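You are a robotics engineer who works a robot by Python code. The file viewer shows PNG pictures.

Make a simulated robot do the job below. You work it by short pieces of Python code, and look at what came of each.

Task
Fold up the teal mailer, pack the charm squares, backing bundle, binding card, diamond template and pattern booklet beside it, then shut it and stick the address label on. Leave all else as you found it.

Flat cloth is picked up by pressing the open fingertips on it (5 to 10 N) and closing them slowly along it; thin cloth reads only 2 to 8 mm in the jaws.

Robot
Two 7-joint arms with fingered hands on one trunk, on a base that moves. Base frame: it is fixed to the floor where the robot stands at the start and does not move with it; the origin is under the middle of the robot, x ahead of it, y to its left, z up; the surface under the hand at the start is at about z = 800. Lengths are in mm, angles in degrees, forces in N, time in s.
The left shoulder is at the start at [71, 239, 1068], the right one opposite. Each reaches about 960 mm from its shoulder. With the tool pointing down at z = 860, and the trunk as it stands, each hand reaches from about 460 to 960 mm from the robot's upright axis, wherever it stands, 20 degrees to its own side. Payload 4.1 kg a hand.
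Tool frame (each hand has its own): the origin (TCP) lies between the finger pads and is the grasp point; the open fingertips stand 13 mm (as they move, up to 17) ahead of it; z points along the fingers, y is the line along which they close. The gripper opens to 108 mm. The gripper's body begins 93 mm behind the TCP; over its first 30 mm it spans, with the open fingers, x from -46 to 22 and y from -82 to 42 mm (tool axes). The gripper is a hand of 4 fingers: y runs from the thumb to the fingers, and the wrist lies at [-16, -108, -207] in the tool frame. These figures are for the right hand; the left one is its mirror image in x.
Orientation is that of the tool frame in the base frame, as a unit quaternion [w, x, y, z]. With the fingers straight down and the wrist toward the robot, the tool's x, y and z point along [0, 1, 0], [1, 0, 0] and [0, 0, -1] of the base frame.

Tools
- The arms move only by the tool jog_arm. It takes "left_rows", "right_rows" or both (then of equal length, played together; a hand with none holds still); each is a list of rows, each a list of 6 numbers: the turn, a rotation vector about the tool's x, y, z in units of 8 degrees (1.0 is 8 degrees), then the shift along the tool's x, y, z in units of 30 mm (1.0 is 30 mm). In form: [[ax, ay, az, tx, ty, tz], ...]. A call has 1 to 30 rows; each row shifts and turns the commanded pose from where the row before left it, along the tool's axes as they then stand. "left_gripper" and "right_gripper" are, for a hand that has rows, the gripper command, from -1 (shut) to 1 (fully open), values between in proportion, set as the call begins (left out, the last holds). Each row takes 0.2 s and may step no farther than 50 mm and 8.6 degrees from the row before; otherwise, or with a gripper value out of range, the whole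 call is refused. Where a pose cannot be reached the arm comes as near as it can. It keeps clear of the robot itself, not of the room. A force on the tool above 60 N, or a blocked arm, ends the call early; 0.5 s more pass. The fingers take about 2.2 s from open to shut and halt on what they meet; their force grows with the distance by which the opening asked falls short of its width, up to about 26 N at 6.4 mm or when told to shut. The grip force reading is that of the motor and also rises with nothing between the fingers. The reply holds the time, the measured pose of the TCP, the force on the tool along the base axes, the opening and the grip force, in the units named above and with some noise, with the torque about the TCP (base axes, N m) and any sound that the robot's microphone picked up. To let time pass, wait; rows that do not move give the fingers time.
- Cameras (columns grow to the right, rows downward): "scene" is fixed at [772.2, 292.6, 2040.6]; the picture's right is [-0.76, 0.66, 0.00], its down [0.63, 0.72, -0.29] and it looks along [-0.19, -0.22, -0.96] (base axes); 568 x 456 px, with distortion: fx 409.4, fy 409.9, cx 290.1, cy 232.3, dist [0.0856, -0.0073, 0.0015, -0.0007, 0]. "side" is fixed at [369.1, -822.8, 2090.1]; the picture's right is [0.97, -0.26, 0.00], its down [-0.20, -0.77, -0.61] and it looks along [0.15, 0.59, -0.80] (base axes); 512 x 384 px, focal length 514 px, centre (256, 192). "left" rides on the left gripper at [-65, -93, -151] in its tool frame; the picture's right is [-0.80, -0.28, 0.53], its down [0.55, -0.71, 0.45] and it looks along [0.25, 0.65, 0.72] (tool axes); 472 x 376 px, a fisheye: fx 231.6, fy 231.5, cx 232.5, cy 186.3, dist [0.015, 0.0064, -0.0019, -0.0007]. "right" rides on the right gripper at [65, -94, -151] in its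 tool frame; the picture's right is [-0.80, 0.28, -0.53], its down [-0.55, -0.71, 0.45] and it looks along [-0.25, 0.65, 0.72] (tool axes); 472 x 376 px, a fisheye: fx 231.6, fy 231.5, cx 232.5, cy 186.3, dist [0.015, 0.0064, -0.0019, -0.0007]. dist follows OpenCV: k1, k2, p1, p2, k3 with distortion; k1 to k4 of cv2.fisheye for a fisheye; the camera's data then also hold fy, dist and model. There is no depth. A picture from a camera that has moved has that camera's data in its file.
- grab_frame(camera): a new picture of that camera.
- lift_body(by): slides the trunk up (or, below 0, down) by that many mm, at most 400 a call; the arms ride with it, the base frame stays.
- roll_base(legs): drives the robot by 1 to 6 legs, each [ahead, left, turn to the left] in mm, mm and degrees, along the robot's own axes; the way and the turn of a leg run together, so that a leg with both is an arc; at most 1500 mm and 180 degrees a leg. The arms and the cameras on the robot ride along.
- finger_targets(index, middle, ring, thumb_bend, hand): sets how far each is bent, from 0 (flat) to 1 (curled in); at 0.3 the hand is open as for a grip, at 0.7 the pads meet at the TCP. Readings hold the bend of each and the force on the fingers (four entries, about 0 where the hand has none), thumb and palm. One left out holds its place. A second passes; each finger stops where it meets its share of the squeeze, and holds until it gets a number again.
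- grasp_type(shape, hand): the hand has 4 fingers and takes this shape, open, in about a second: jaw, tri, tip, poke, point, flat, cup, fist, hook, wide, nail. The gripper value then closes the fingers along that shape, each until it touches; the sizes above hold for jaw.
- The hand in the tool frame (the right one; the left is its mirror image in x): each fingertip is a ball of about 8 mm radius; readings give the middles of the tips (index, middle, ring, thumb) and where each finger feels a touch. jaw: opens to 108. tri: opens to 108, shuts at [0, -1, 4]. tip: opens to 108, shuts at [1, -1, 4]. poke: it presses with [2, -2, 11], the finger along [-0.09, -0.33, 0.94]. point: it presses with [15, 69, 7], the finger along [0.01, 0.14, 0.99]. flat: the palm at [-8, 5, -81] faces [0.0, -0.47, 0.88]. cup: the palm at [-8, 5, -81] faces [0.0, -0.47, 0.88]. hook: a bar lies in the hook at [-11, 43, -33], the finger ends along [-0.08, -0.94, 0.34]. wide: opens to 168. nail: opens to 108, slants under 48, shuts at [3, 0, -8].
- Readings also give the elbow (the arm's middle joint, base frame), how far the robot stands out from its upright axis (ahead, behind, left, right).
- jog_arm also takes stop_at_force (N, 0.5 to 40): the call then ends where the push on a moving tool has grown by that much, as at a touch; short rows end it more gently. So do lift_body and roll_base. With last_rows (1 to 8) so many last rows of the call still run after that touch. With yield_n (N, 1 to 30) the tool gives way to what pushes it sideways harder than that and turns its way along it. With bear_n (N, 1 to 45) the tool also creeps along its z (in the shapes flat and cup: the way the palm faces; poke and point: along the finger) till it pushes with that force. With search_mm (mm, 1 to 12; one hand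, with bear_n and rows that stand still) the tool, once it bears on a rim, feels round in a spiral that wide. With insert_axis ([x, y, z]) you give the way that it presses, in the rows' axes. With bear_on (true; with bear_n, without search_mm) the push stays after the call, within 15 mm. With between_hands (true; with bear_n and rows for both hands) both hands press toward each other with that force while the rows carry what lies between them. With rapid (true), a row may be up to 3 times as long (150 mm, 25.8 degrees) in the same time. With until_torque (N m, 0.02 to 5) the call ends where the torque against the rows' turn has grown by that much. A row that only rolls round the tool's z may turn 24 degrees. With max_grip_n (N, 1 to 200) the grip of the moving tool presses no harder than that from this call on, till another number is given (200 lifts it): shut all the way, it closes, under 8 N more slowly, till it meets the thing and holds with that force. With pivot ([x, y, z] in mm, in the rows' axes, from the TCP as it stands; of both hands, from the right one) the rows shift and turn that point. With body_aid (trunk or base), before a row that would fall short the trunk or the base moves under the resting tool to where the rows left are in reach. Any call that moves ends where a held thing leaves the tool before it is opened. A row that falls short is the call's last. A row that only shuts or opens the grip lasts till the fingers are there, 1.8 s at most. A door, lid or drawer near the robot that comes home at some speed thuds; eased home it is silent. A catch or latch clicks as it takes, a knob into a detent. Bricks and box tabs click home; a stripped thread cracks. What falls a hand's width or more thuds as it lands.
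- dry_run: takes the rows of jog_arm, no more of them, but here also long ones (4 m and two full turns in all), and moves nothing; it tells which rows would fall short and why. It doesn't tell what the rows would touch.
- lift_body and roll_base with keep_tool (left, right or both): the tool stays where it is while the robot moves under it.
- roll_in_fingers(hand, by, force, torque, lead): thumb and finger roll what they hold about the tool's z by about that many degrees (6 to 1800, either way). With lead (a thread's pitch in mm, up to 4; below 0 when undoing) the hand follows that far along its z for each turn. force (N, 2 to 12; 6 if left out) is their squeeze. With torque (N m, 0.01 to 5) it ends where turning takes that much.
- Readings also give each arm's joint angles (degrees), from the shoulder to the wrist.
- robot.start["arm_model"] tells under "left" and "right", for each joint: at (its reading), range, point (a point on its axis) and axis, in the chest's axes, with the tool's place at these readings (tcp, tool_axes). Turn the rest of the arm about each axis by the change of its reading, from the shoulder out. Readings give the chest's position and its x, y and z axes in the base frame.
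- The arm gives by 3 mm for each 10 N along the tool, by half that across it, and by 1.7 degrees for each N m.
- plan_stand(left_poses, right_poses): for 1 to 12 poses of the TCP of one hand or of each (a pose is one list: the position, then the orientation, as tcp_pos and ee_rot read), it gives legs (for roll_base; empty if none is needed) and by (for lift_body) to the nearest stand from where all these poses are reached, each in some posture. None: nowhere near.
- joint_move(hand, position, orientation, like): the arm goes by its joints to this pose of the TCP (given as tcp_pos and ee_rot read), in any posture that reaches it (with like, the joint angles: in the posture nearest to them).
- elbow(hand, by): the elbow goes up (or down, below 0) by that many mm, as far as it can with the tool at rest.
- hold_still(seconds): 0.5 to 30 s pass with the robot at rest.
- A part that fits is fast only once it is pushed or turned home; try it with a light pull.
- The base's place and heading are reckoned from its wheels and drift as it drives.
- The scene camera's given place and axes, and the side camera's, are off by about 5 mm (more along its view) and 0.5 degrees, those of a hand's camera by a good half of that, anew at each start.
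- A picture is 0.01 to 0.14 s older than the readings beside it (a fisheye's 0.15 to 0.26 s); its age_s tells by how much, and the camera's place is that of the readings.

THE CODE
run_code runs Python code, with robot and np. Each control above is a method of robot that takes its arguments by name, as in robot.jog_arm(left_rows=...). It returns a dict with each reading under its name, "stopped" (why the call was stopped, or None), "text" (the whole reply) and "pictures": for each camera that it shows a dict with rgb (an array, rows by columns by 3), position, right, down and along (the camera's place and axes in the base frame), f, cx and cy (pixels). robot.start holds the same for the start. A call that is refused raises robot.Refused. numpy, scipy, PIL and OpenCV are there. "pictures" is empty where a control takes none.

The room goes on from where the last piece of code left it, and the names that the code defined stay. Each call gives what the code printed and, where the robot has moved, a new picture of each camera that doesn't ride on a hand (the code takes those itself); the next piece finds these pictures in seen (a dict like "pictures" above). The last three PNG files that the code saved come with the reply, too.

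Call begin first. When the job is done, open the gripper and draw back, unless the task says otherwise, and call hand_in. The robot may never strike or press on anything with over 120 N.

Request:
begin()

```text
The code runs in /workdir/runs/start0.
time: 0.0
left_tcp_pos: [441.3, 493.2, 1079.6]
left_ee_rot: [0.0, 0.707, 0.707, -0.001]
left_contact_force: [0.4, 0.3, -1.3]
left_moment: [-0.02, 0.03, 0.02]
left_gripper_width: 107.5
left_finger_force: 0.1
left_shape: jaw
left_bend: [0.3, 0.3, 0.3, 0.3]
left_finger forces: [0.0, 0.0, 0.0, 0.0, 0.0, 0.0]
left_fingertips: [[-8.8, 60.7, 3.8], [9.5, 62.2, 4.2], [28.5, 62.0, 0.1], [7.0, -60.3, 2.6]]
left_joint angles: [1.7, 86.1, 41.6, 128.1, 91.0, -96.9, 36.1]
left_elbow: [97.6, 618.9, 1063.2]
right_tcp_pos: [562.7, 4.4, 1061.2]
right_ee_rot: [0.001, 0.707, 0.707, -0.001]
right_contact_force: [-0.1, 0.6, 0.4]
right_moment: [-0.03, 0.0, -0.02]
right_gripper_width: 107.5
right_finger_force: 0.2
right_shape: jaw
right_bend: [0.3, 0.3, 0.3, 0.3]
right_finger forces: [0.0, 0.0, 0.0, 0.0, 0.1, 0.0]
right_fingertips: [[9.2, 61.3, 3.4], [-9.8, 61.9, 4.2], [-28.5, 62.8, -0.1], [-6.4, -61.0, 1.9]]
right_joint angles: [103.2, 43.7, -63.0, 100.7, -104.7, 95.5, -102.6]
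right_elbow: [433.9, -342.4, 1228.6]
trunk travel left (down, up): [-575.0, 365.0]
robot x, y, heading: [-0.2, -2.7, -0.3]
stands out: [644.0, 289.0, 697.0, 405.0]
chest position: [2.9, 2.4, 1068.1]
chest axes: [[1.0, 0.0, -0.0032], [0.0, 1.0, -0.0018], [0.0032, 0.0018, 1.0]]
at 0 s; pictures: scene, side
```

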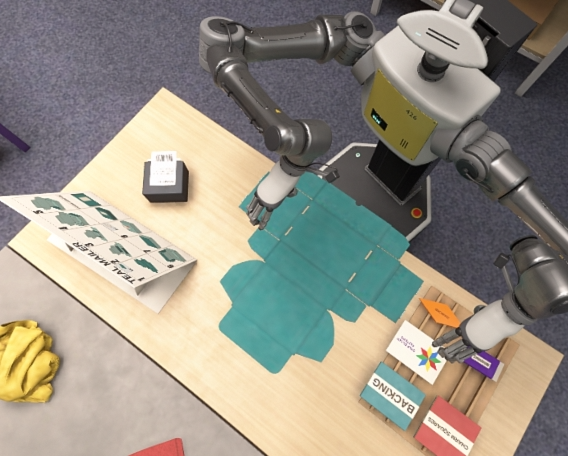

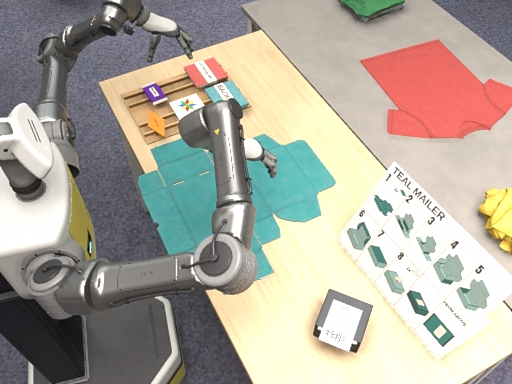

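```python
import numpy as np, cv2, time
from PIL import Image
print(robot.start.keys())
print(robot.start['arm_model'])
def save(name,rgb,scale=1):
    im=Image.fromarray(np.asarray(rgb).astype(np.uint8))
    if scale!=1: im=im.resize((int(im.width*scale),int(im.height*scale)),Image.LANCZOS)
    im.save(name)
P=robot.start['pictures']
for k,v in P.items(): print(k,{a:b for a,b in v.items() if a!='rgb'})
l=robot.grab_frame(camera='left'); r=robot.grab_frame(camera='right')
print(l.keys())
print(l['text'])
L=l['pictures']['left'];R=r['pictures']['right']
print({a:b for a,b in R.items() if a!='rgb'})
save('l.png',L['rgb'],2);save('r.png',R['rgb'],2)
save('s.png',P['side']['rgb'][140:384,300:512],5)
```

```text
dict_keys(['stopped', 'text', 'time', 'left_tcp_pos', 'left_ee_rot', 'left_contact_force', 'left_moment', 'left_gripper_width', 'left_finger_force', 'left_shape', 'left_bend', 'left_finger forces', 'left_fingertips', 'left_joint angles', 'left_elbow', 'right_tcp_pos', 'right_ee_rot', 'right_contact_force', 'right_moment', 'right_gripper_width', 'right_finger_force', 'right_shape', 'right_bend', 'right_finger forces', 'right_fingertips', 'right_joint angles', 'right_elbow', 'trunk travel left (down, up)', 'robot x, y, heading', 'stands out', 'chest position', 'chest axes', 'pictures', 'arm_model'])
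{'left': {'at': [1.66, 86.1, 41.64, 128.14, 90.97, -96.9, 36.12], 'range': [[-66.0, 170.0], [-23.0, 147.0], [-147.0, 147.0], [2.0, 144.0], [-164.0, 164.0], [-115.0, 115.0], [-172.0, 172.0]], 'point': [[66.5, 163.7, 0.8], [67.2, 237.3, 1.0], [68.4, 351.9, -6.6], [94.2, 620.5, -2.7], [168.3, 584.0, 70.3], [325.7, 505.0, 224.0], [359.0, 505.1, 180.2]], 'axis': [[0.001, -0.9548, -0.2972], [0.9995, -0.0086, 0.0309], [-0.0106, -0.9978, 0.066], [0.6868, -0.0552, -0.7248], [-0.5651, 0.5866, -0.5801], [-0.4688, -0.8069, -0.3593], [-0.606, -0.0021, 0.7954]], 'slides': [False, False, False, False, False, False, False], 'tcp': [435.0, 489.3, 17.6], 'tool_axes': [[-0.0001, 1.0, 0.0025], [1.0, 0.0001, 0.0053], [0.0053, 0.0025, -1.0]]}, 'right': {'at': [103.19, 43.65, -62.96, 100.72, -104.66, 95.48, -102.64], 'range': [[-66.0, 170.0], [-23.0, 147.0], [-147.0, 147.0], [2.0, 144.0], [-164.0, 164.0], [-115.0, 115.0], [-172.0, 172.0]], 'point': [[66.5, -167.6, 0.2], [87.6, -233.3, 25.7], [187.6, -275.4, 63.5], [429.8, -344.5, 160.4], [470.6, -247.9, 194.4], [445.8, -15.6, 203.1], [479.2, -15.5, 159.4]], 'axis': [[-0.001, -0.9559, 0.2938], [0.2312, -0.286, -0.9299], [0.8705, -0.366, 0.329], [-0.4035, -0.1479, 0.903], [0.115, 0.9708, 0.2104], [-0.7761, 0.22, -0.591], [0.6062, 0.0022, -0.7953]], 'slides': [False, False, False, False, False, False, False], 'tcp': [555.2, 1.2, -3.2], 'tool_axes': [[-0.0003, 1.0, 0.0025], [1.0, 0.0003, 0.0055], [0.0055, 0.0025, -1.0]]}}
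scene {'position': array([ 772.2,  292.6, 2040.6]), 'right': array([-0.7556,  0.6551,  0.    ]), 'down': array([ 0.6278,  0.7242, -0.2853]), 'along': array([-0.1869, -0.2156, -0.9584]), 'f': 409.4, 'cx': 290.1, 'cy': 232.3, 'fy': 409.9, 'dist': array([ 0.0856, -0.0073,  0.0015, -0.0007,  0.    ]), 'model': 'radial', 'age_s': 0.081}
right {'position': array([ 468.3,   68.9, 1211.6]), 'right': array([ 0.2842, -0.7964,  0.5337]), 'down': array([-0.7055, -0.5507, -0.446 ]), 'along': array([ 0.6492, -0.2498, -0.7184]), 'f': 231.6, 'cx': 232.5, 'cy': 186.3, 'fy': 231.5, 'dist': array([ 0.015 ,  0.0064, -0.0019, -0.0007]), 'model': 'fisheye', 'age_s': 0.215}
left {'position': array([ 348.8,  428.8, 1232.1]), 'right': array([-0.2845, -0.7983, -0.5309]), 'down': array([-0.7059,  0.5492, -0.4475]), 'along': array([ 0.6488,  0.2474, -0.7197]), 'f': 231.6, 'cx': 232.5, 'cy': 186.3, 'fy': 231.5, 'dist': array([ 0.015 ,  0.0064, -0.0019, -0.0007]), 'model': 'fisheye', 'age_s': 0.182}
side {'position': array([ 369.1, -822.8, 2090.1]), 'right': array([ 0.9668, -0.2554,  0.    ]), 'down': array([-0.2032, -0.7694, -0.6056]), 'along': array([ 0.1546,  0.5855, -0.7958]), 'f': 513.9, 'cx': 256.0, 'cy': 192.0, 'age_s': 0.075}
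dict_keys(['stopped', 'text', 'taken', 'pictures'])
taken
{'position': array([ 468.3,   68.9, 1211.6]), 'right': array([ 0.2842, -0.7964,  0.5337]), 'down': array([-0.7055, -0.5507, -0.446 ]), 'along': array([ 0.6492, -0.2498, -0.7184]), 'f': 231.6, 'cx': 232.5, 'cy': 186.3, 'fy': 231.5, 'dist': array([ 0.015 ,  0.0064, -0.0019, -0.0007]), 'model': 'fisheye', 'age_s': 0.215}
at 0 s; pictures: l.png, r.png, s.png
```

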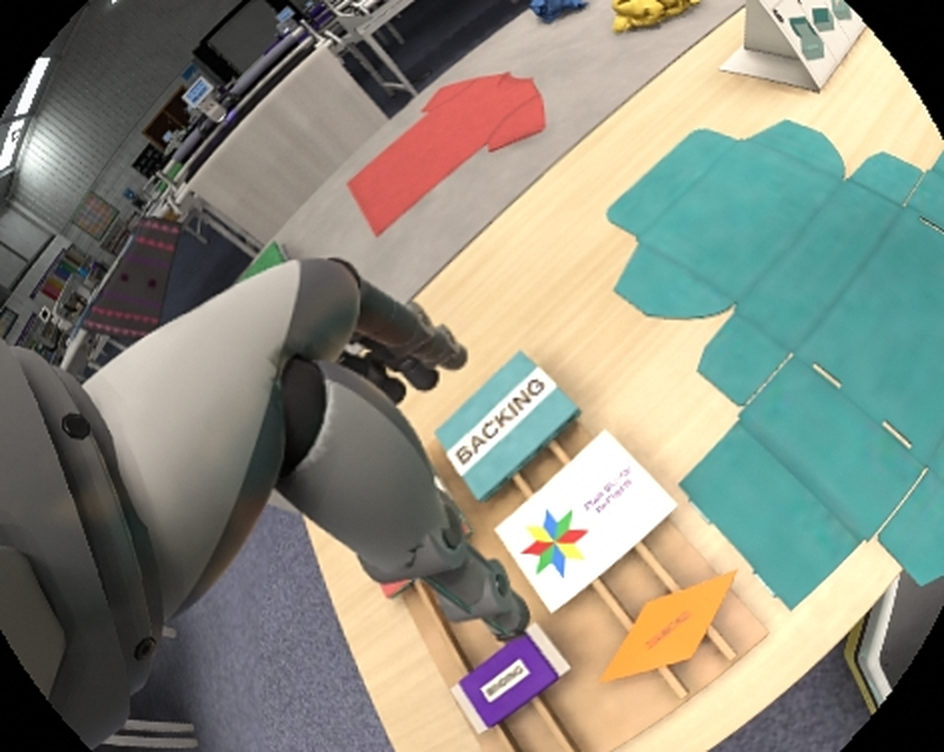

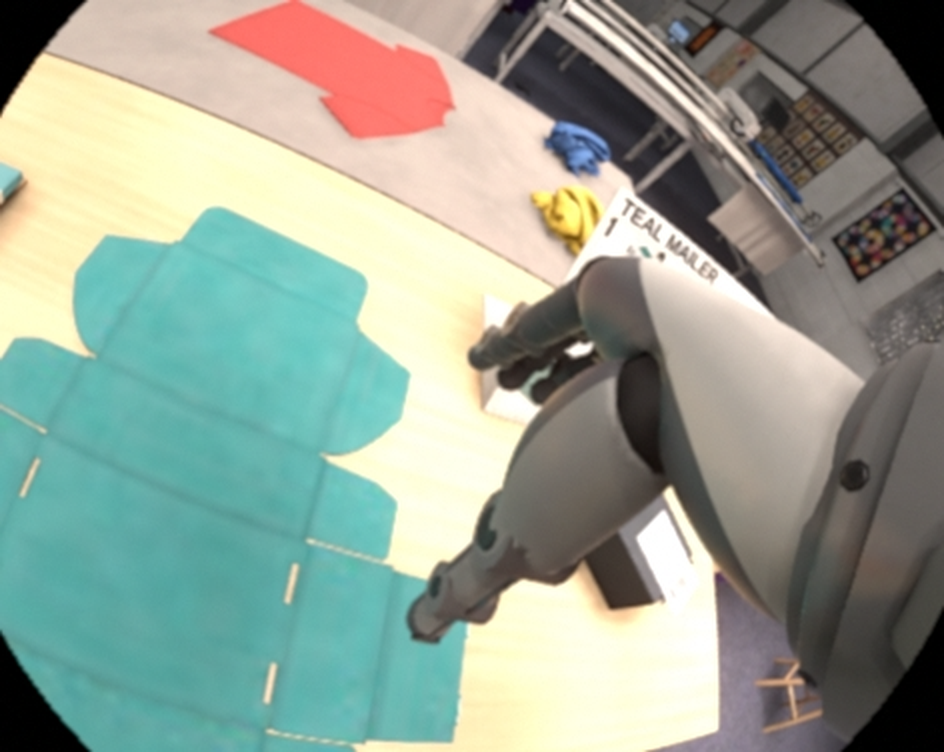

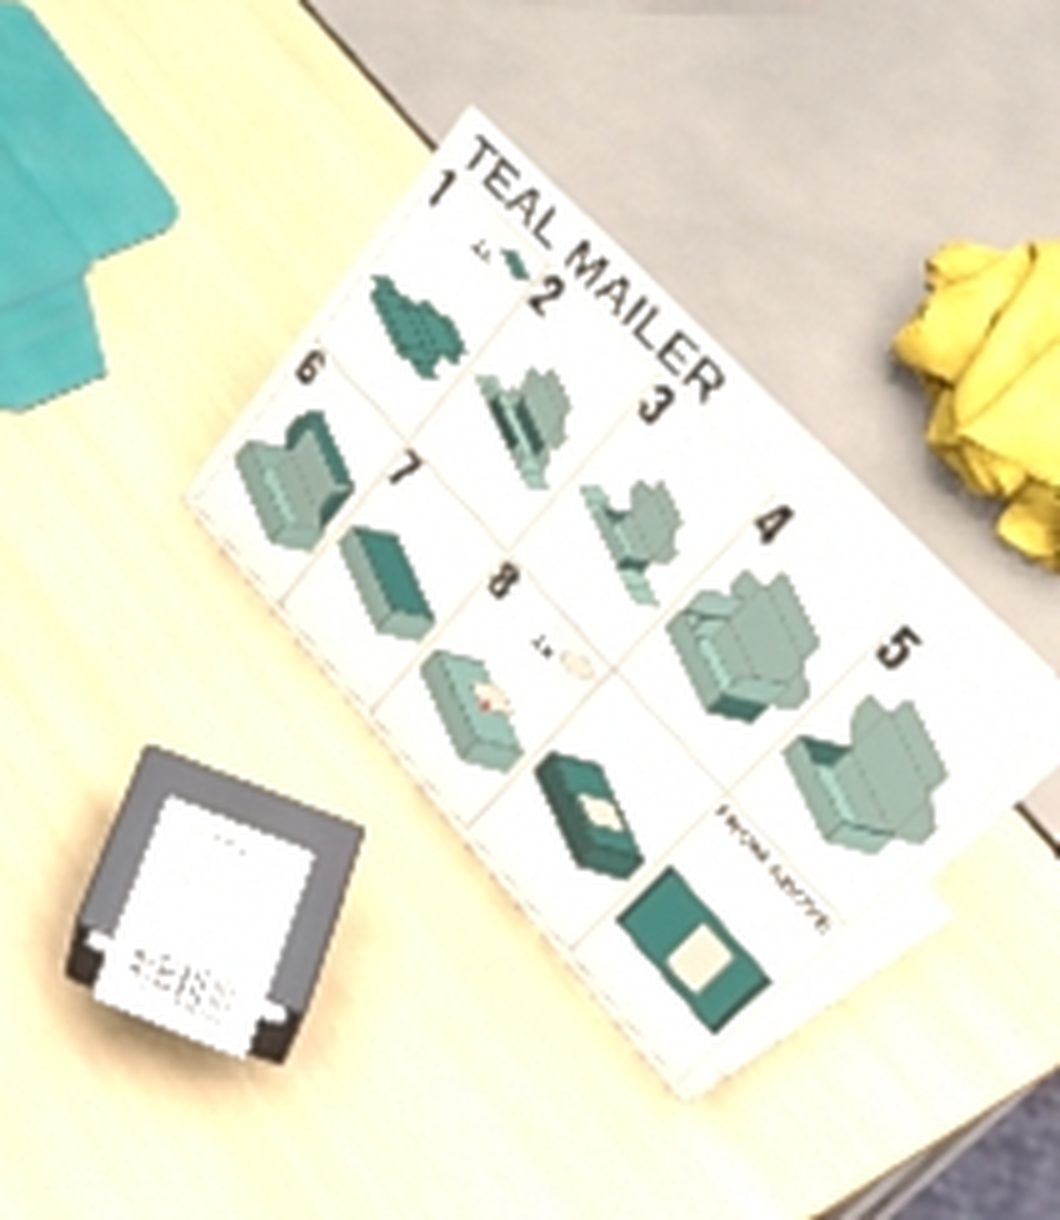

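```python
lib = r'''
import numpy as np, cv2
from PIL import Image, ImageDraw
from scipy.spatial.transform import Rotation as Rot, Slerp
def save(name,rgb,scale=1):
    im=Image.fromarray(np.asarray(rgb).astype(np.uint8))
    if scale!=1: im=im.resize((int(im.width*scale),int(im.height*scale)),Image.LANCZOS)
    im.save(name)
def proj(c,X):
    X=np.asarray(X,float); sh=X.shape[:-1]; X=X.reshape(-1,3)
    M=np.array([c['right'],c['down'],c['along']])
    p=(X-c['position'])@M.T
    fx=c['f'];fy=c.get('fy',fx); m=c.get('model',None)
    if m=='fisheye':
        r=np.hypot(p[:,0],p[:,1])+1e-9; th=np.arctan2(r,p[:,2]); k=c['dist']
        td=th*(1+k[0]*th**2+k[1]*th**4+k[2]*th**6+k[3]*th**8)
        td=np.where(th>1.6,10,td)
        u=p[:,0]/r*td; v=p[:,1]/r*td
    else:
        u=p[:,0]/p[:,2]; v=p[:,1]/p[:,2]
        if m=='radial':
            k1,k2,p1,p2,k3=c['dist']; r2=u*u+v*v; g=1+k1*r2+k2*r2**2+k3*r2**3
            u,v=u*g+2*p1*u*v+p2*(r2+2*u*u), v*g+p1*(r2+2*v*v)+2*p2*u*v
    return np.stack([u*fx+c['cx'],v*fy+c['cy']],-1).reshape(sh+(2,))
def ray(c,px):
    fx=c['f'];fy=c.get('fy',fx); m=c.get('model',None)
    u=(px[0]-c['cx'])/fx; v=(px[1]-c['cy'])/fy
    if m=='fisheye':
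        td=np.hypot(u,v)+1e-12; th=td; k=c['dist']
        for i in range(20): th=td/(1+k[0]*th**2+k[1]*th**4+k[2]*th**6+k[3]*th**8)
        d=np.array([u/td*np.sin(th),v/td*np.sin(th),np.cos(th)])
    else:
        if m=='radial':
            K=np.array([[fx,0,c['cx']],[0,fy,c['cy']],[0,0,1]])
            u,v=cv2.undistortPoints(np.array([[px]],float),K,np.array(c['dist'],float))[0,0]
        d=np.array([u,v,1.]); d/=np.linalg.norm(d)
    return d@np.array([c['right'],c['down'],c['along']])
def onz(c,px,z):
    d=ray(c,px); return c['position']+d*(z-c['position'][2])/d[2]
def tri(obs):
    A=np.zeros((3,3));b=np.zeros(3)
    for c,px in obs:
        d=ray(c,px); M=np.eye(3)-np.outer(d,d); A+=M; b+=M@c['position']
    X=np.linalg.solve(A,b)
    return X,[np.round(proj(c,X)-px,1) for c,px in obs]
def ortho(c,x0,x1,y0,y1,z,s=2,grid=50,name=None):
    # picture up = +x, picture left = +y
    xs=x1-np.arange(int((x1-x0)*s))/s; ys=y1-np.arange(int((y1-y0)*s))/s
    X,Y=np.meshgrid(xs,ys,indexing='ij')
    uv=proj(c,np.stack([X,Y,np.full_like(X,z)],-1)).astype(np.float32)
    im=cv2.remap(np.ascontiguousarray(c['rgb']),uv[...,0],uv[...,1],cv2.INTER_CUBIC)
    if grid:
        ov=im.copy()
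        for x in np.arange(np.ceil(x0/grid)*grid,x1,grid):
            r=int(round((x1-x)*s)); cv2.line(ov,(0,r),(im.shape[1],r),(255,0,0),1)
        for y in np.arange(np.ceil(y0/grid)*grid,y1,grid):
            r=int(round((y1-y)*s)); cv2.line(ov,(r,0),(r,im.shape[0]),(255,0,0),1)
        im=cv2.addWeighted(ov,0.3,im,0.7,0)
        for x in np.arange(np.ceil(x0/grid)*grid,x1,grid):
            r=int(round((x1-x)*s)); cv2.putText(im,str(int(x)),(2,r-2),0,0.45,(200,0,0),1,cv2.LINE_AA)
        for y in np.arange(np.ceil(y0/grid)*grid,y1,grid):
            r=int(round((y1-y)*s)); cv2.putText(im,str(int(y)),(r+2,12),0,0.45,(200,0,0),1,cv2.LINE_AA)
    if name: save(name,im)
    return im
def look(c,target,fov=60,size=800,up=(0,0,1),name=None):
    # virtual pinhole from the camera's place toward target
    a=np.array(target,float)-c['position']; a/=np.linalg.norm(a)
    r=np.cross(a,up); r/=np.linalg.norm(r); d=np.cross(a,r)
    f=size/2/np.tan(np.radians(fov/2))
    U,V=np.meshgrid(np.arange(size)-size/2,np.arange(size)-size/2)
    X=c['position']+100*(a+U[...,None]/f*r+V[...,None]/f*d)
    uv=proj(c,X).astype(np.float32)
    im=cv2.remap(np.ascontiguousarray(c['rgb']),uv[...,0],uv[...,1],cv2.INTER_CUBIC)
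    if name: save(name,im)
    return dict(rgb=im,position=c['position'],right=r,down=d,along=a,f=f,cx=size/2,cy=size/2)
def q2R(q): return Rot.from_quat([q[1],q[2],q[3],q[0]]).as_matrix()
def R2q(R):
    q=Rot.from_matrix(R).as_quat(); return [float(q[3]),float(q[0]),float(q[1]),float(q[2])]
def rot(ax,deg):
    if isinstance(ax,str): ax={'x':[1,0,0],'y':[0,1,0],'z':[0,0,1]}[ax]
    ax=np.array(ax,float); return Rot.from_rotvec(ax/np.linalg.norm(ax)*np.radians(deg)).as_matrix()
RD=np.array([[0,1,0],[1,0,0],[0,0,-1.]])
'''
open('lib.py','w').write(lib); exec(lib)
ortho(P['scene'],250,1000,-700,750,800,s=1,name='o1.png')
ortho(P['side'],250,1000,-700,750,800,s=1,name='o2.png')
ortho(R,250,950,-400,400,800,s=1.5,name='o3.png')
```

```text
at 0 s; pictures: o1.png, o2.png, o3.png
```

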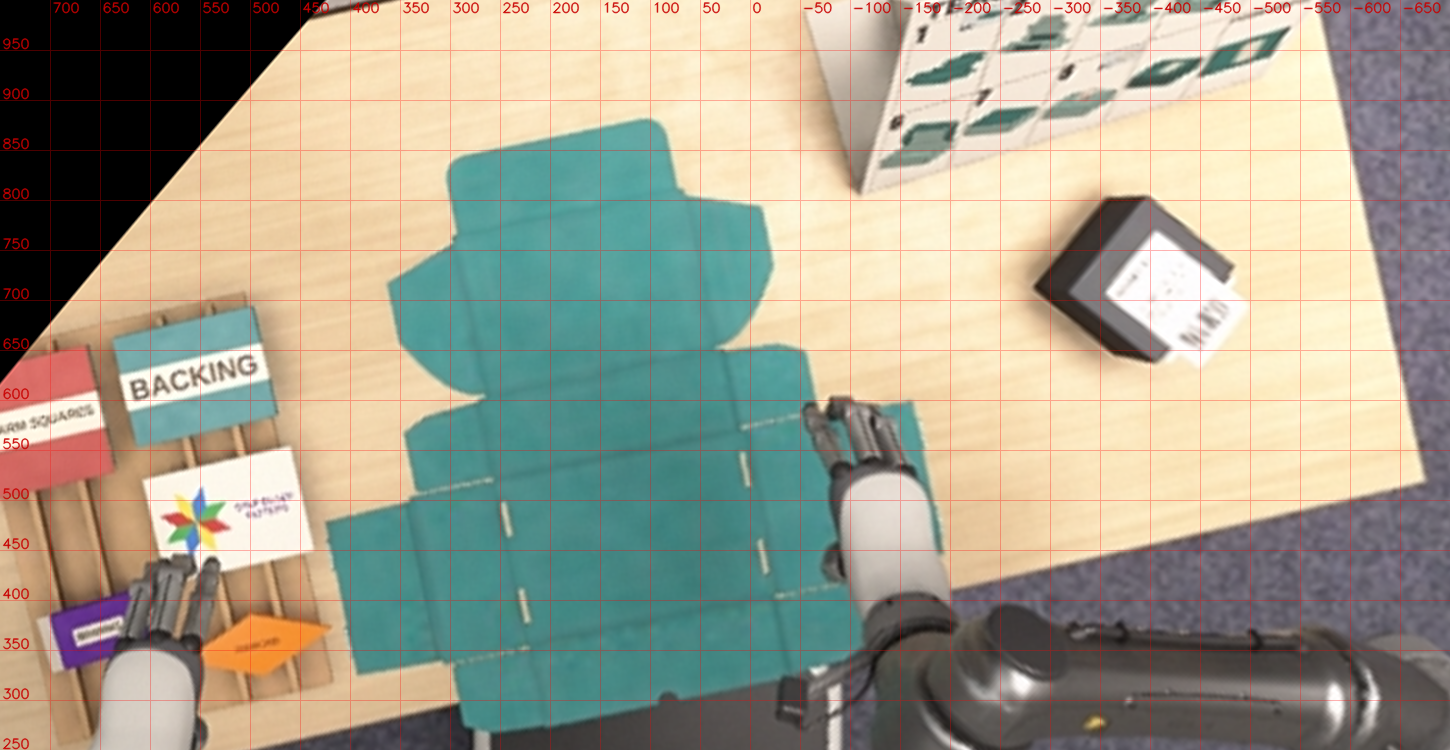

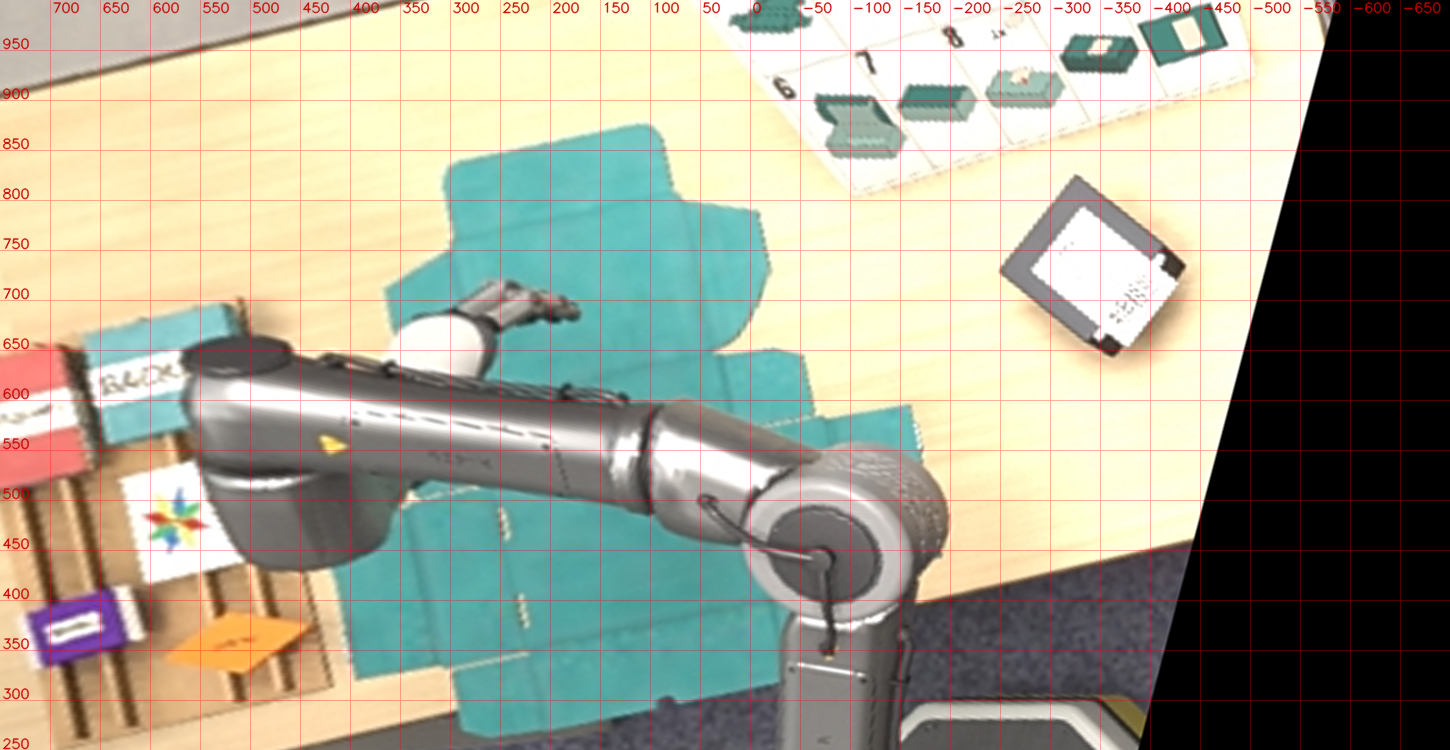

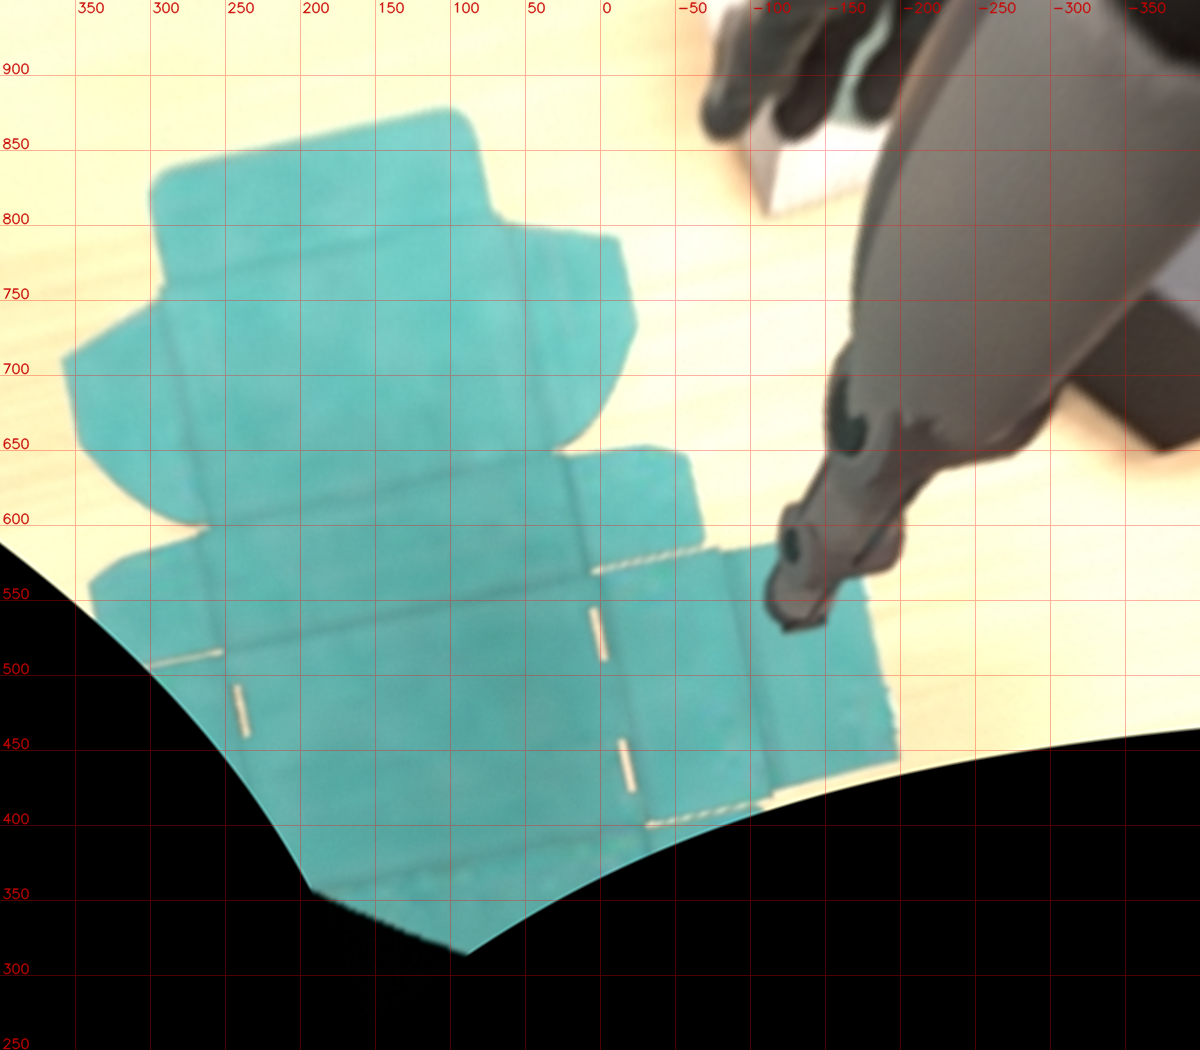

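```python
lib2 = r'''
S={'last':robot.start}
def upd(r):
    if 'left_tcp_pos' in r: S['last']=r
    return r
def pose(h):
    r=S['last']; return np.array(r[h+'_tcp_pos'],float), q2R(r[h+'_ee_rot'])
def show(r=None,hs=('left','right')):
    r=r or S['last']
    print('t',r.get('time'),'stopped:',r.get('stopped'))
    for h in hs:
        print(' ',h,'p',np.round(r[h+'_tcp_pos'],1),'F',np.round(r[h+'_contact_force'],1),'w',r[h+'_gripper_width'],'g',r[h+'_finger_force'],'ff',r[h+'_finger forces'],'J',np.round(r[h+'_joint angles']).astype(int))
    for k in r:
        if k not in robot.start and k!='pictures': print('  ',k,r[k])
def interp(p0,R0,p1,R1,step=20,astep=6,n=None):
    rv=Rot.from_matrix(R0.T@R1).as_rotvec()
    if n is None: n=max(1,int(np.ceil(max(np.linalg.norm(p1-p0)/step,np.degrees(np.linalg.norm(rv))/astep))))
    return [(p0+(p1-p0)*i/n, R0@Rot.from_rotvec(rv*i/n).as_matrix()) for i in range(1,n+1)]
def torows(p0,R0,path):
    rows=[]
    for p,Rr in path:
        rv=Rot.from_matrix(R0.T@Rr).as_rotvec(); t=R0.T@(p-p0)
        rows.append([float(v) for v in list(np.degrees(rv)/8)+list(t/30)]); p0,R0=p,Rr
    return rows
def grab(c): return robot.grab_frame(camera=c)['pictures'][c]
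def campose(h,p,Rr):
    sg=1 if h=='right' else -1
    return p+Rr@np.array([65*sg,-94,-151]), Rr@np.array([-0.25*sg,0.65,0.72])
'''
open('lib2.py','w').write(lib2); exec(lib2)
print(tri([(P['scene'],(197,260)),(P['side'],(394.5,161))]))
print(tri([(P['scene'],(158,313)),(P['side'],(336.5,239))]))
print(onz(P['side'],(437.5,360),800))
c=P['side']
look(c,[930,-290,920],fov=28,size=1100,name='a.png');
```

```text
(array([ 863.34727462,  -52.76983954, 1083.92073282]), [array([-32.1,   6.3]), array([-29.7,  -1.3])])
(array([920.05204143, -58.66606845, 711.59771833]), [array([ 25.3, -12.6]), array([25.9, -4.4])])
[ 926.83267171 -506.34138421  800.        ]
at 0 s; pictures: a.png
```

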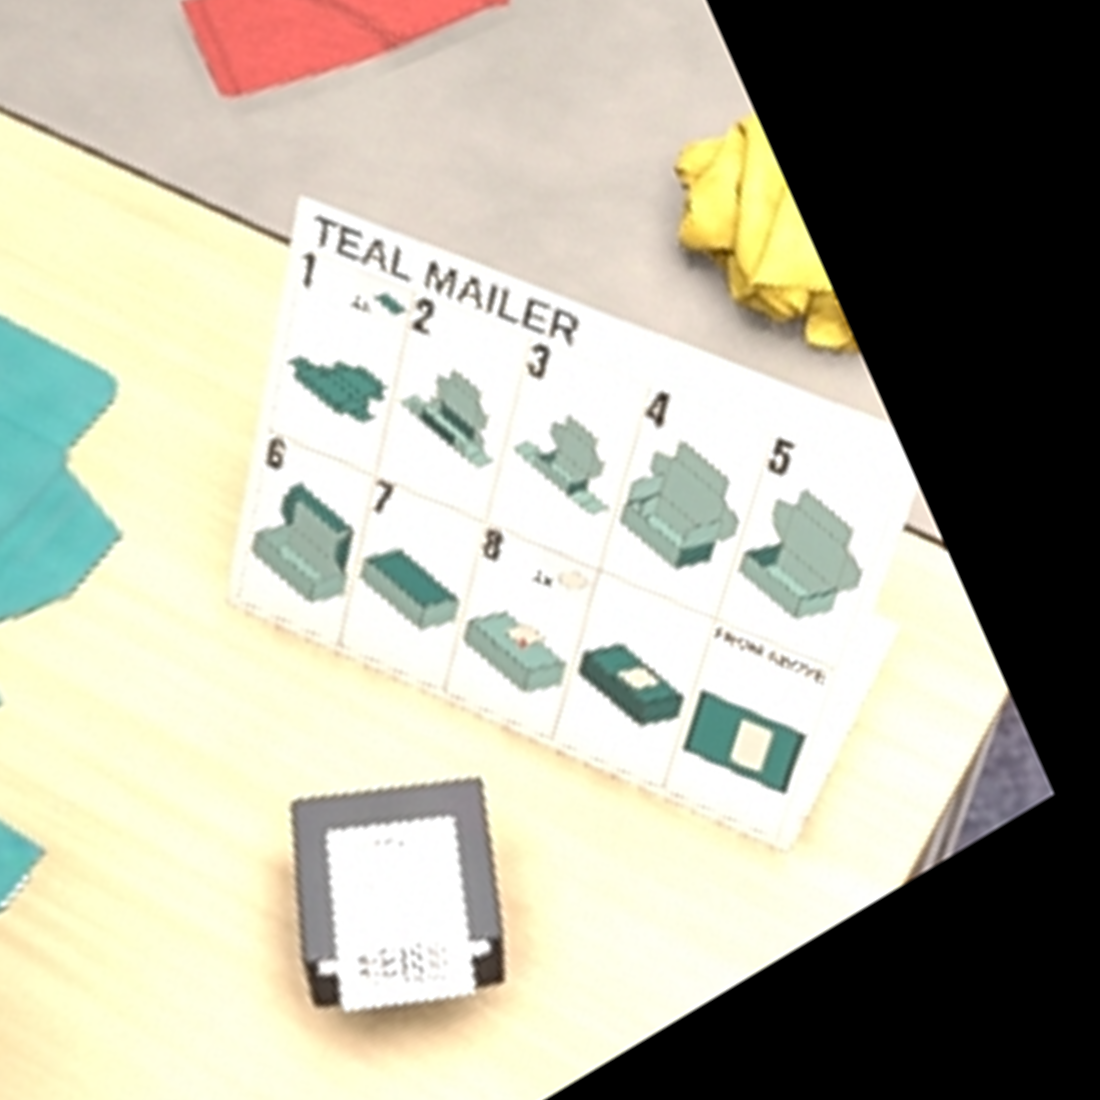

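```python
print(tri([(P['scene'],(158,313)),(P['side'],(394.5,161))]))
print(tri([(P['scene'],(197,260)),(P['side'],(336.5,239))]))
lib3 = r'''
def run(paths,start=None,dry=False,quiet=False,**kw):
    # paths: dict hand-> list of (p,R); played from the measured pose (or start)
    rows={}
    for h,pa in paths.items():
        p0,R0=(start[h] if start and h in start else pose(h)); rows[h]=torows(p0,R0,pa)
    n=max(len(v) for v in rows.values())
    for h in rows: rows[h]+= [[0.]*6]*(n-len(rows[h]))
    if dry:
        r=robot.dry_run(**{h+'_rows':v for h,v in rows.items()}); return r
    for i in range(0,n,30):
        r=upd(robot.jog_arm(**{h+'_rows':v[i:i+30] for h,v in rows.items()},**kw))
        if r['stopped']: break
    if not quiet: show(r,tuple(paths))
    return r
def mv(h,p=None,Rr=None,step=25,astep=6,dry=False,**kw):
    p0,R0=pose(h); p=p0 if p is None else np.array(p,float); Rr=R0 if Rr is None else Rr
    return run({h:interp(p0,R0,p,Rr,step,astep)},dry=dry,**kw)
'''
open('lib3.py','w').write(lib3); exec(lib3)
Rt=rot('y',-20)@RD
print(mv('right',[720,-300,1010],Rt,dry=True)['text'])
```

```text
(array([969.06552435,  -7.14312834, 993.91950675]), [array([-6.9,  2.1]), array([-6.1,  0.5])])
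(array([ 804.25262669, -105.49161743,  804.73650434]), [array([ 0.3, -0.2]), array([ 0.3, -0. ])])
every row is in reach
right fingertips at the last pose, as now bent (base frame): [[777.0, -291.0, 1027.0], [778.0, -310.0, 1027.0], [777.0, -328.0, 1031.0], [662.0, -307.0, 987.0]]
at 0 s; pictures: scene, side
```

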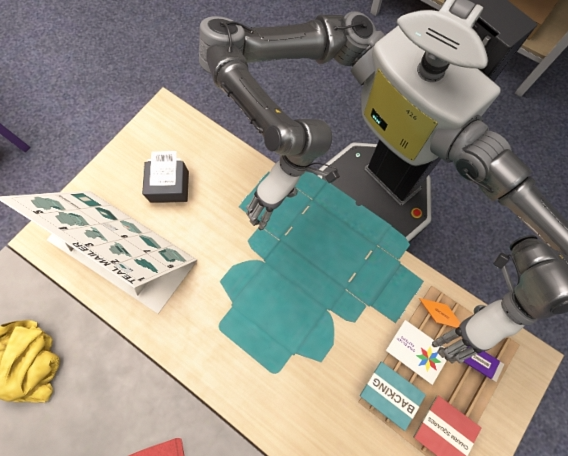

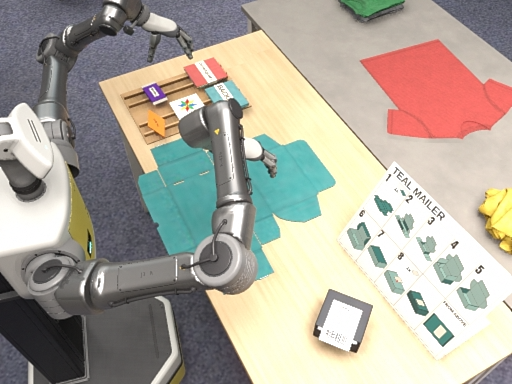

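```python
print(tri([(P['scene'],(134,297)),(P['side'],(394.5,161))]))
mv('right',[720,-300,1010],Rt)
c=grab('right'); save('r.png',c['rgb'],2)
look(c,[890,-250,930],fov=80,size=1100,name='a.png');
```

```text
(array([ 960.04864052,  -50.99792666, 1048.94740008]), [array([ 2. , -0.7]), array([ 1.7, -0.2])])
t 3.9 stopped: None
  right p [ 721.  -300.7 1010.5] F [-0.8  0.1 -0.2] w 107.5 g 0.0 ff [0.0, 0.1, 0.0, 0.0, 0.0, 0.0] J [  79   78  -62   99 -119   56 -130]
   right joints allow a turn about the tool's z of [320.0, -20.0]
at 4 s; pictures: scene, side, r.png, a.png
```

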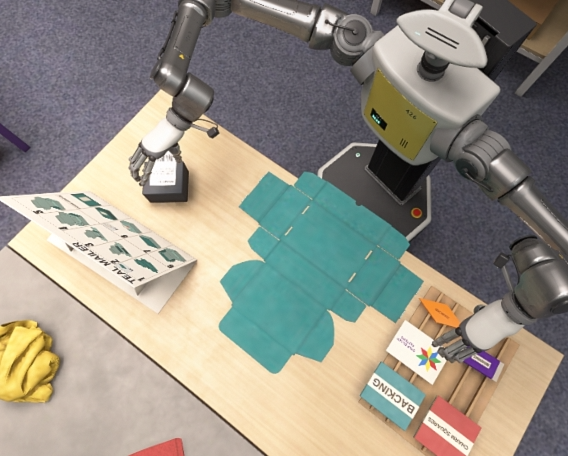

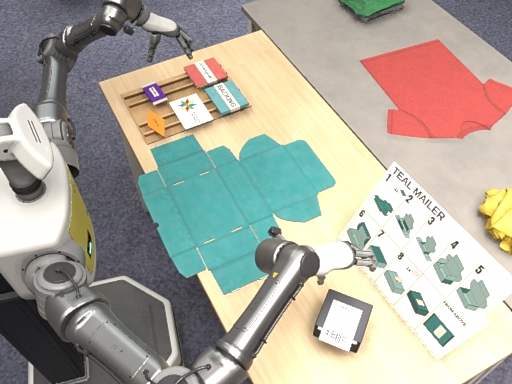

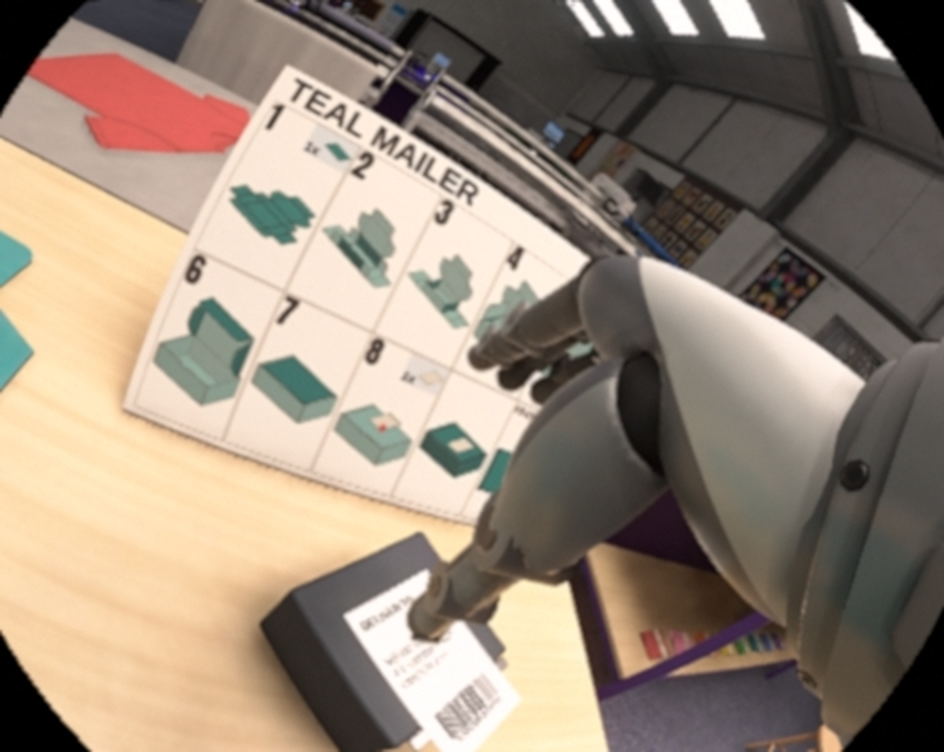

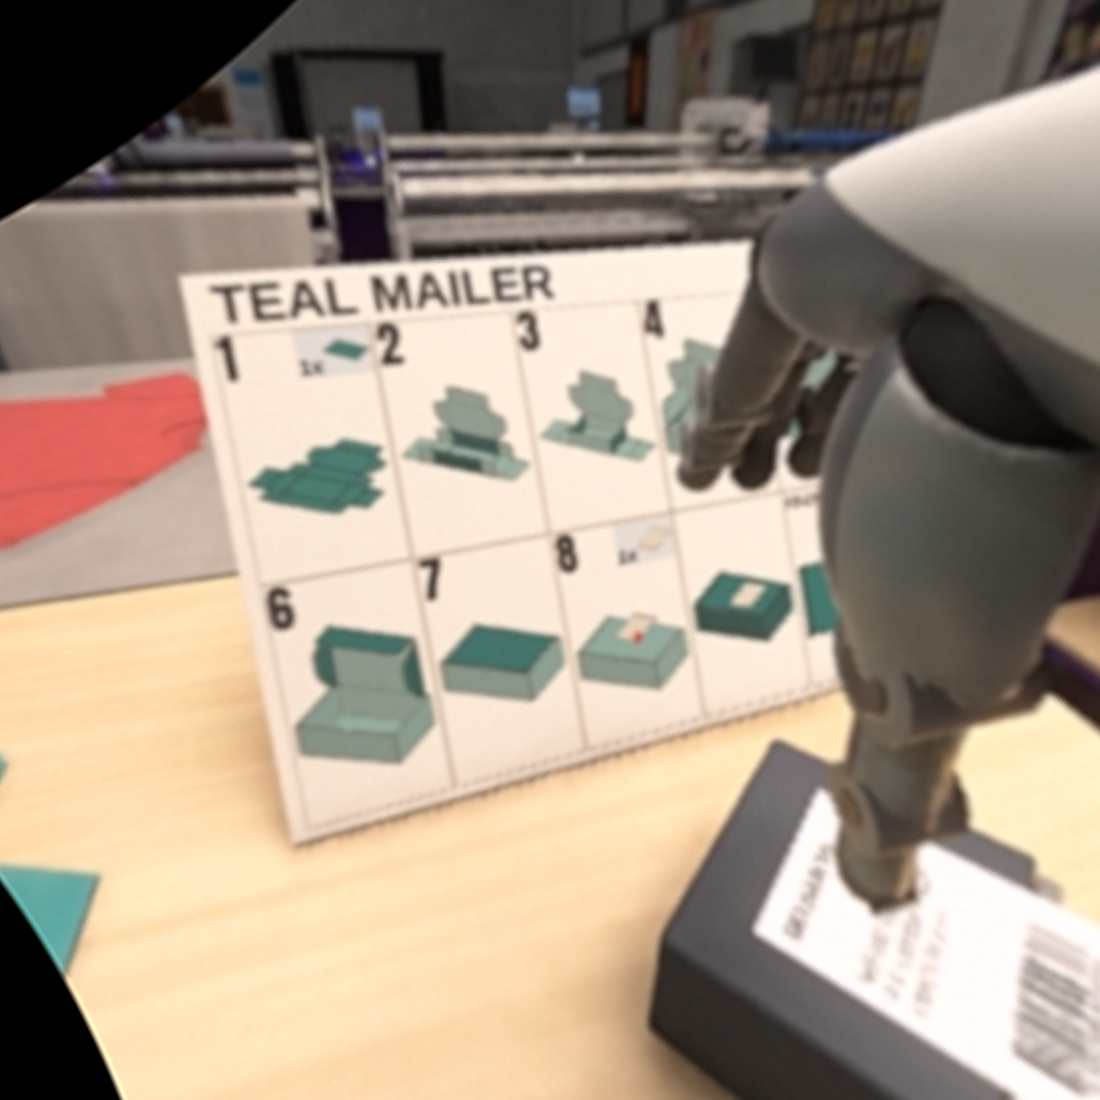

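```python
def planeview(c,o,u,v,w,h,s=3,name=None):
    U,V=np.meshgrid(np.arange(int(w*s))/s,np.arange(int(h*s))/s)
    X=o+U[...,None]*u+V[...,None]*v
    uv=proj(c,X).astype(np.float32)
    im=cv2.remap(np.ascontiguousarray(c['rgb']),uv[...,0],uv[...,1],cv2.INTER_CUBIC)
    if name: save(name,im)
    return im
def avg(cam,n=6):
    cs=[grab(cam) for i in range(n)]; c=dict(cs[-1]); c['rgb']=np.mean([x['rgb'] for x in cs],0).round().astype(np.uint8); return c
SC0=avg('scene'); SD0=avg('side')
card1=c
TL=np.array([960,-51,1049.]);BL=np.array([804,-105.5,802.]);BR=np.array([927,-506,802.])
TL,res=tri([(P['scene'],(134,297)),(P['side'],(394.5,161)),(c,(143.5,32.5))]);print(TL,res)
cu=(BR-BL)/np.linalg.norm(BR-BL); cvv=(BL-TL)/np.linalg.norm(BL-TL)
mv('right',[810,-480,1030],rot('z',-5)@rot('y',-20)@RD)
card2=avg('right'); save('r.png',card2['rgb'],2)
planeview(card2,TL,cu,cvv,425,300,3,'a.png');
planeview(card1,TL,cu,cvv,425,300,3,'b.png');
```

```text
[ 958.85114908  -53.77548975 1057.54085812] [array([ 0.4, -2.4]), array([ 2.4, -1.5]), array([-3.4,  1.2])]
t 6.3 stopped: None
  right p [ 809.3 -478.7 1030.8] F [ 0.   1.1 -1. ] w 107.5 g 0.0 ff [0.0, 0.1, 0.0, 0.0, 0.0, 0.0] J [  76   76  -60   64 -100   45 -165]
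   right joints allow a turn about the tool's z of [110.0, 0.0]
at 6 s; pictures: scene, side, r.png, a.png, b.png
```

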